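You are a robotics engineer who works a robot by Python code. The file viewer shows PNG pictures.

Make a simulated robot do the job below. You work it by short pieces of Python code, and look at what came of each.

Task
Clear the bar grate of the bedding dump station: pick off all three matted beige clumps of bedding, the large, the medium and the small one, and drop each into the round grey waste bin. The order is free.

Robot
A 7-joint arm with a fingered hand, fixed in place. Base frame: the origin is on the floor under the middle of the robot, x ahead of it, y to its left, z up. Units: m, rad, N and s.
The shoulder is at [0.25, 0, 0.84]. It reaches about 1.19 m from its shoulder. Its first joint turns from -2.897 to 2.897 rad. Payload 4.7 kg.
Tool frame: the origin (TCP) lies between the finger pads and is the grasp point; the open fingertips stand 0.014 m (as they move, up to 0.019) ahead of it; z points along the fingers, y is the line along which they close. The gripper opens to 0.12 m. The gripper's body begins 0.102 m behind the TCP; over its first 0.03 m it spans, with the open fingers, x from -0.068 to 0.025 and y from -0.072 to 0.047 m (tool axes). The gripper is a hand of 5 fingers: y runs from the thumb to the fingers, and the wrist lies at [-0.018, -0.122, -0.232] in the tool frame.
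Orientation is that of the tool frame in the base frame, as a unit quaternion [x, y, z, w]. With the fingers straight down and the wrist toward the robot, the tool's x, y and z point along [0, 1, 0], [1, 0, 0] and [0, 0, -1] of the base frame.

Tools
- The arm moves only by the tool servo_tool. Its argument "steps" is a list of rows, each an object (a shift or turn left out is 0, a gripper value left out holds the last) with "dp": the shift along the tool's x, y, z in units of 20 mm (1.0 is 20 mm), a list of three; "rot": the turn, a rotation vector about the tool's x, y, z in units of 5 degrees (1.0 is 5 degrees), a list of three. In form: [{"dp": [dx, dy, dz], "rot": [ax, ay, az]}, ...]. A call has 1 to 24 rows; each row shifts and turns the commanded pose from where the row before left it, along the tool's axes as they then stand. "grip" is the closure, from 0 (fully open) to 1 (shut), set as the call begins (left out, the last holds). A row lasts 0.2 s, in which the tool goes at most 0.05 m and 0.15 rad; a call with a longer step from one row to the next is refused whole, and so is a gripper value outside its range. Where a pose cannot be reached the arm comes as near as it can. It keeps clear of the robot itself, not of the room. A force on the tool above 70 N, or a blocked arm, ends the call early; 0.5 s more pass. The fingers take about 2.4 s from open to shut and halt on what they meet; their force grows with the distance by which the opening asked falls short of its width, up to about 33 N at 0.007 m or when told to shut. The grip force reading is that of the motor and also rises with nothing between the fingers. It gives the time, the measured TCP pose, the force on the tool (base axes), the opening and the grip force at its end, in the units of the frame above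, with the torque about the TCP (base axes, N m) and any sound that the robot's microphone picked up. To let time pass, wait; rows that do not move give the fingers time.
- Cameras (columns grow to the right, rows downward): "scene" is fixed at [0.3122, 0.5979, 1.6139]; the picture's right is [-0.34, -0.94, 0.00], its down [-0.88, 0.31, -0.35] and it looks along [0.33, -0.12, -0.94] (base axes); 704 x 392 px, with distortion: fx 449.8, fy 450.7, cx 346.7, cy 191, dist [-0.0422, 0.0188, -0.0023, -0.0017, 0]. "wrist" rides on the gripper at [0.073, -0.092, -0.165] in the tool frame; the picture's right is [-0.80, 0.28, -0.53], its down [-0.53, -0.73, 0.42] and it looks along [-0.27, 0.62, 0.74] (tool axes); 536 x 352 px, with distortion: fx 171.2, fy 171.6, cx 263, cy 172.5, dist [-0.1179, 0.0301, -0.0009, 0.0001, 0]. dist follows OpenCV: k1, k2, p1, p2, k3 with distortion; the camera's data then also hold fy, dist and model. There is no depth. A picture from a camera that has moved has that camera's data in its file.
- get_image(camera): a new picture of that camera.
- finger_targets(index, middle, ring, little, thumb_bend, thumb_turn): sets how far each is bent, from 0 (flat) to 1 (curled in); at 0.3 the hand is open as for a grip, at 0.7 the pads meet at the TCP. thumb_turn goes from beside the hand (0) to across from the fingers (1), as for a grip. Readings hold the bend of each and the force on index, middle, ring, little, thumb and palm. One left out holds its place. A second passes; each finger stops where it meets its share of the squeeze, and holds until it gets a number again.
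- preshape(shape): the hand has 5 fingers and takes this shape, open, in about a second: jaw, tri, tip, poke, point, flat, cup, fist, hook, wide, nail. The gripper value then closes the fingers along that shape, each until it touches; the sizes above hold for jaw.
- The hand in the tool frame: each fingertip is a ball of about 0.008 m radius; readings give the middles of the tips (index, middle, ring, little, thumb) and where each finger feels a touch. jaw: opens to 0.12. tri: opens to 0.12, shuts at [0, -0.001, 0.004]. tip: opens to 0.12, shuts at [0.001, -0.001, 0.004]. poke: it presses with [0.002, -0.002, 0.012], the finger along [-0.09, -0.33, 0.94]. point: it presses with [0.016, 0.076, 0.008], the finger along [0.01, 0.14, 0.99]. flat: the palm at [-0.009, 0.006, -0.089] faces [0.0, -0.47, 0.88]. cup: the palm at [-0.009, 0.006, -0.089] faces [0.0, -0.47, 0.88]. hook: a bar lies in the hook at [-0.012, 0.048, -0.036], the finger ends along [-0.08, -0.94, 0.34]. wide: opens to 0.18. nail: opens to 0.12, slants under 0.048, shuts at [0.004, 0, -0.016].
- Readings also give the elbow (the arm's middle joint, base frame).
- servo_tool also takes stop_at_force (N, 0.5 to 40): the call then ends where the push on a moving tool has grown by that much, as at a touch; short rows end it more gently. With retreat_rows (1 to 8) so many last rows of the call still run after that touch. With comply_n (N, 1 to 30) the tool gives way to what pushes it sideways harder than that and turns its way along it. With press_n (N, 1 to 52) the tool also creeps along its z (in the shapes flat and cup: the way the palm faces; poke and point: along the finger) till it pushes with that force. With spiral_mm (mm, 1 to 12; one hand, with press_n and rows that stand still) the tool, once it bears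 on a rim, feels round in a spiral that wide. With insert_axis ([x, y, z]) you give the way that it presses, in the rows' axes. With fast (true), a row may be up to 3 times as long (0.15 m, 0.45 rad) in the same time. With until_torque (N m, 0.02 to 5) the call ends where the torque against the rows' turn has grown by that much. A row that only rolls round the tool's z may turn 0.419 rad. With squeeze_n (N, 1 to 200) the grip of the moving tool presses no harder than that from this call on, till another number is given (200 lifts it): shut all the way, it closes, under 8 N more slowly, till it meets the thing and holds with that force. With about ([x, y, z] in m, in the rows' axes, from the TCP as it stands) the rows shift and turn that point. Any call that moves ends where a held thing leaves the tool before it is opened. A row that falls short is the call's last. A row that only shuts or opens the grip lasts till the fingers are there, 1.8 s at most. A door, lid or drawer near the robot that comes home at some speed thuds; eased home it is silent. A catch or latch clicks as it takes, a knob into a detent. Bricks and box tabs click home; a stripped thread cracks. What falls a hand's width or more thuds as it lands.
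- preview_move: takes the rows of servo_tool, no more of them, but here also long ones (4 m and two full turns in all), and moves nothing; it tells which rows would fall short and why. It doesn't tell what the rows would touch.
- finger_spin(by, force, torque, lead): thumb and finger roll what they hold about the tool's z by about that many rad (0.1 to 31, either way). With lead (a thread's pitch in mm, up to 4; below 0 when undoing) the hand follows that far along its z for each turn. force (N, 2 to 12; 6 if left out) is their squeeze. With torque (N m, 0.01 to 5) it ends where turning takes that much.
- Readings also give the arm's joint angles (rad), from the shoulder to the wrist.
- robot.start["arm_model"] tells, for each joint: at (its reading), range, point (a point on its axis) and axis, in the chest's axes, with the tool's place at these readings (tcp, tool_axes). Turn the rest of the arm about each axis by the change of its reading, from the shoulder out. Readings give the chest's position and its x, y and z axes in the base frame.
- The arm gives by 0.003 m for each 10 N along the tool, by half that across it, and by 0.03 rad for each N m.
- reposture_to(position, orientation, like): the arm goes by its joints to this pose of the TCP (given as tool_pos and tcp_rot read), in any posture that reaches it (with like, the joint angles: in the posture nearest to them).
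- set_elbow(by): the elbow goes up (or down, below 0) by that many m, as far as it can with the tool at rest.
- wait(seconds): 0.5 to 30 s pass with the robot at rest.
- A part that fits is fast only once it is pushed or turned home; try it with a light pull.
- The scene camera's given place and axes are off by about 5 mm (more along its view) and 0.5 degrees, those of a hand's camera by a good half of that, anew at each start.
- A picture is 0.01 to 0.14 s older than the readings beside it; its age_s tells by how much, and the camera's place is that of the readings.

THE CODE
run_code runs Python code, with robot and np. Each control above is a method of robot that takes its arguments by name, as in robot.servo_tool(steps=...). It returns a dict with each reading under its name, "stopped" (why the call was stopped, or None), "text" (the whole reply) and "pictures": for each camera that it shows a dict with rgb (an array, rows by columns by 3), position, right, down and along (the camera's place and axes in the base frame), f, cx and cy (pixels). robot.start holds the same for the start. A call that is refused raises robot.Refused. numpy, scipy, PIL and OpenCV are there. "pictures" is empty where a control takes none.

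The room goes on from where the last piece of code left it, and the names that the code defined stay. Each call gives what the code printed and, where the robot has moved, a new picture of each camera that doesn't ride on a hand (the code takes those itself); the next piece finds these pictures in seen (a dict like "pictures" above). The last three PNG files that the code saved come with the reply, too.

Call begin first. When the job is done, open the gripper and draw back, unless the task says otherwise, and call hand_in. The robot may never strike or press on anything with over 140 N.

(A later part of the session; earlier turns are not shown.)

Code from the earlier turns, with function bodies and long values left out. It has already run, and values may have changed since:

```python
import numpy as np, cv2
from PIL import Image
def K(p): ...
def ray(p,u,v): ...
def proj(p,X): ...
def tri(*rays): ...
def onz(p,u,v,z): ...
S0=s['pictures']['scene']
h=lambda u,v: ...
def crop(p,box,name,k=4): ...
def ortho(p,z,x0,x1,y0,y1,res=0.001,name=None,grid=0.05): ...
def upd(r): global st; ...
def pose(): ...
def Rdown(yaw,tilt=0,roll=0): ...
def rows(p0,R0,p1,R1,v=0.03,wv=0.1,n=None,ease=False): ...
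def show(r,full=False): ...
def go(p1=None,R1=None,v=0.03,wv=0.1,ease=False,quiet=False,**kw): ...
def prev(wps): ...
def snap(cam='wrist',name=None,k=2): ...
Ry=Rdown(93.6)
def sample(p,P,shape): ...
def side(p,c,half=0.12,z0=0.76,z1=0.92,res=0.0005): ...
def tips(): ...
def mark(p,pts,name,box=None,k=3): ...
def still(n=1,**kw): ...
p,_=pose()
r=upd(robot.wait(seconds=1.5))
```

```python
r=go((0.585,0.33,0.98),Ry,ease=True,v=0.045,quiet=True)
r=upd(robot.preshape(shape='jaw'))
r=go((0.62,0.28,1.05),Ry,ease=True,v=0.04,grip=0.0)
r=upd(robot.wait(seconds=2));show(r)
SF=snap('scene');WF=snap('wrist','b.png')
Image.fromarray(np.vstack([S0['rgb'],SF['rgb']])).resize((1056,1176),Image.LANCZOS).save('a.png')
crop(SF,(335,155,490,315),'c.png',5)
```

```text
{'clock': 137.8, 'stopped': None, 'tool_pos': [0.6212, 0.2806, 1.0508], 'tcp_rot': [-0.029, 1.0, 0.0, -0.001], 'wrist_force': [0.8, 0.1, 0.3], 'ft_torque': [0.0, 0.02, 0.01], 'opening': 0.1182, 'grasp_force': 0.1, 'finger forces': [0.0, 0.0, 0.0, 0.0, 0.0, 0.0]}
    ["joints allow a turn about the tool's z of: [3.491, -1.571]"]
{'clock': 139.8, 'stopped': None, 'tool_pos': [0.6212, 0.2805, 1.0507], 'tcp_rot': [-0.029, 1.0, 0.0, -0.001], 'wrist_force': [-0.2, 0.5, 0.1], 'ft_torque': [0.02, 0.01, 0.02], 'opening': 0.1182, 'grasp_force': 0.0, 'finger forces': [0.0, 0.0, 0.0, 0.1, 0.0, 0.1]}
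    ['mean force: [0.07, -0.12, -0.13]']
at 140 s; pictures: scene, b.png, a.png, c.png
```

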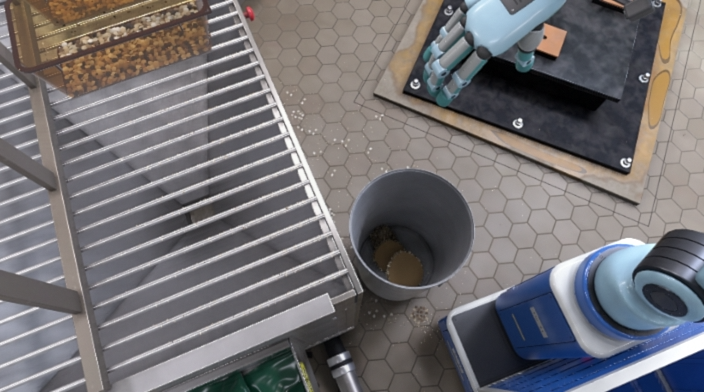

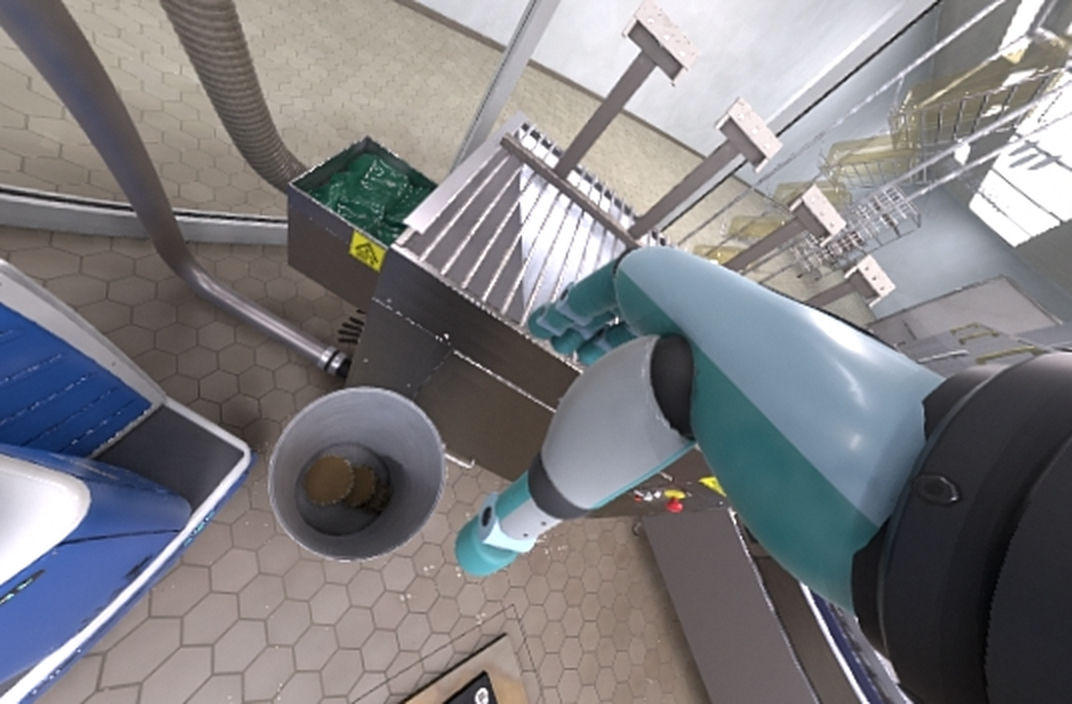

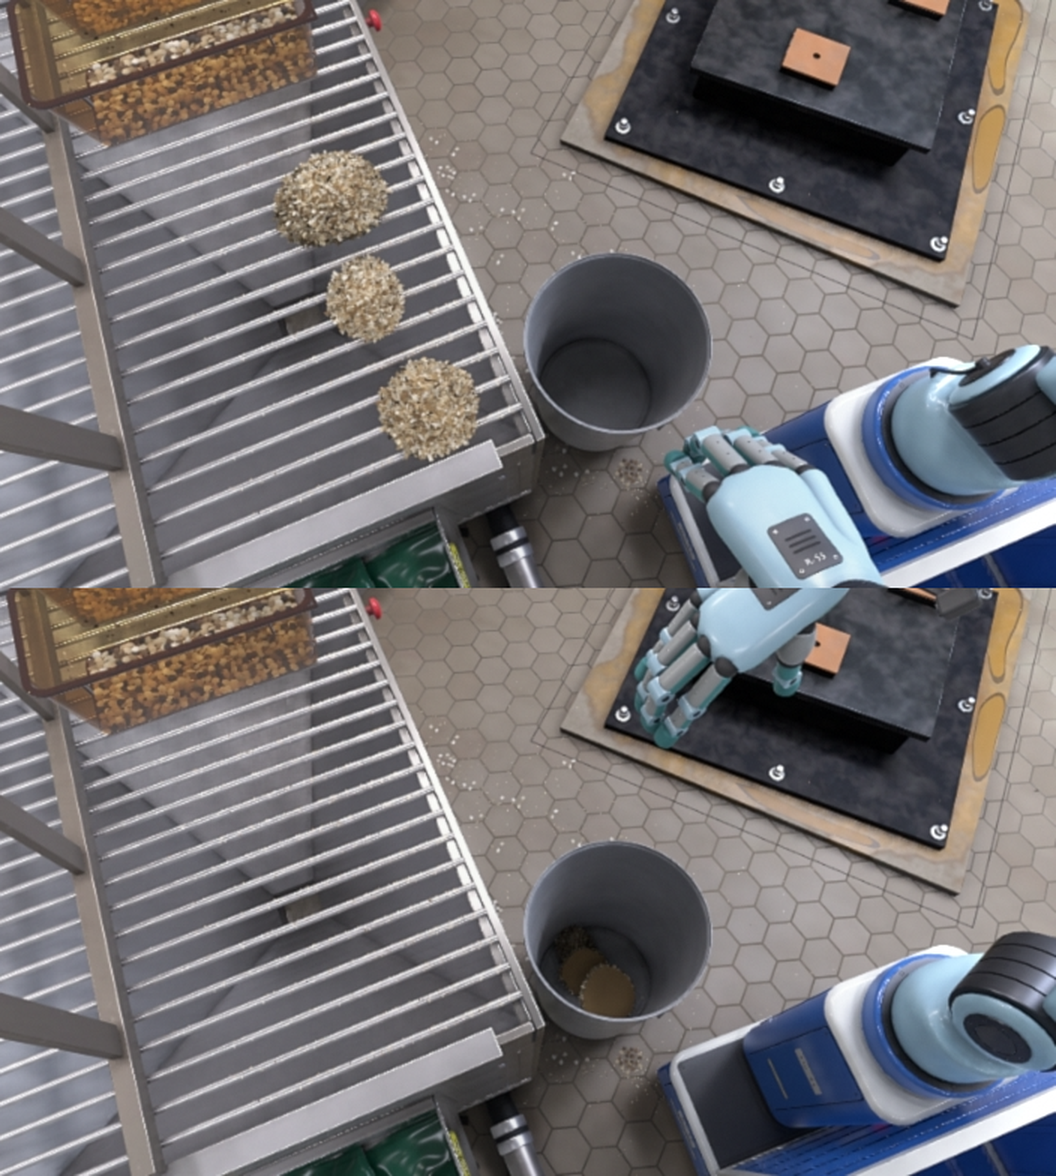

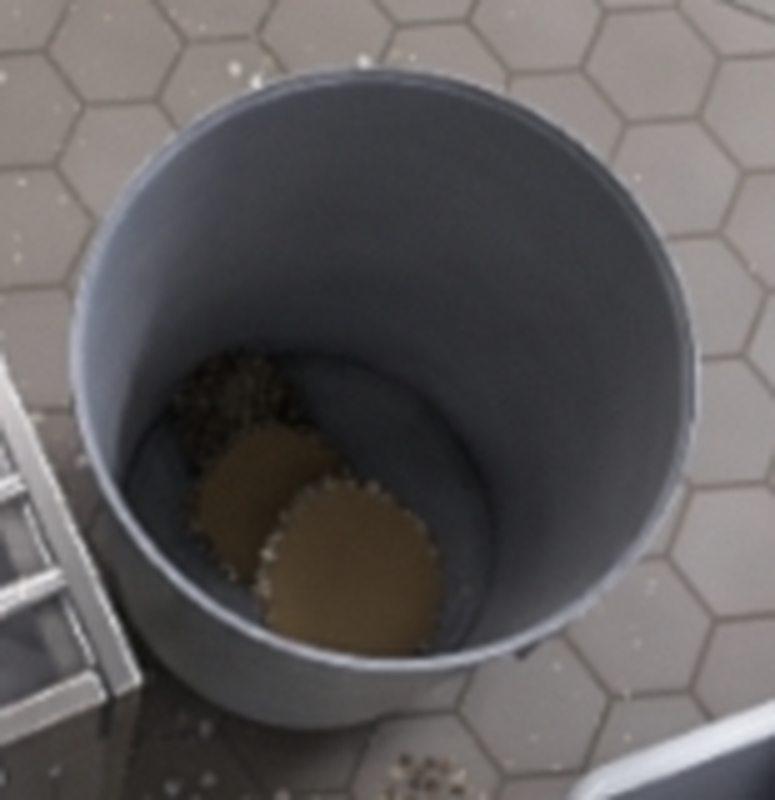

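Request:
hand_in()

```text
Handed in.
```

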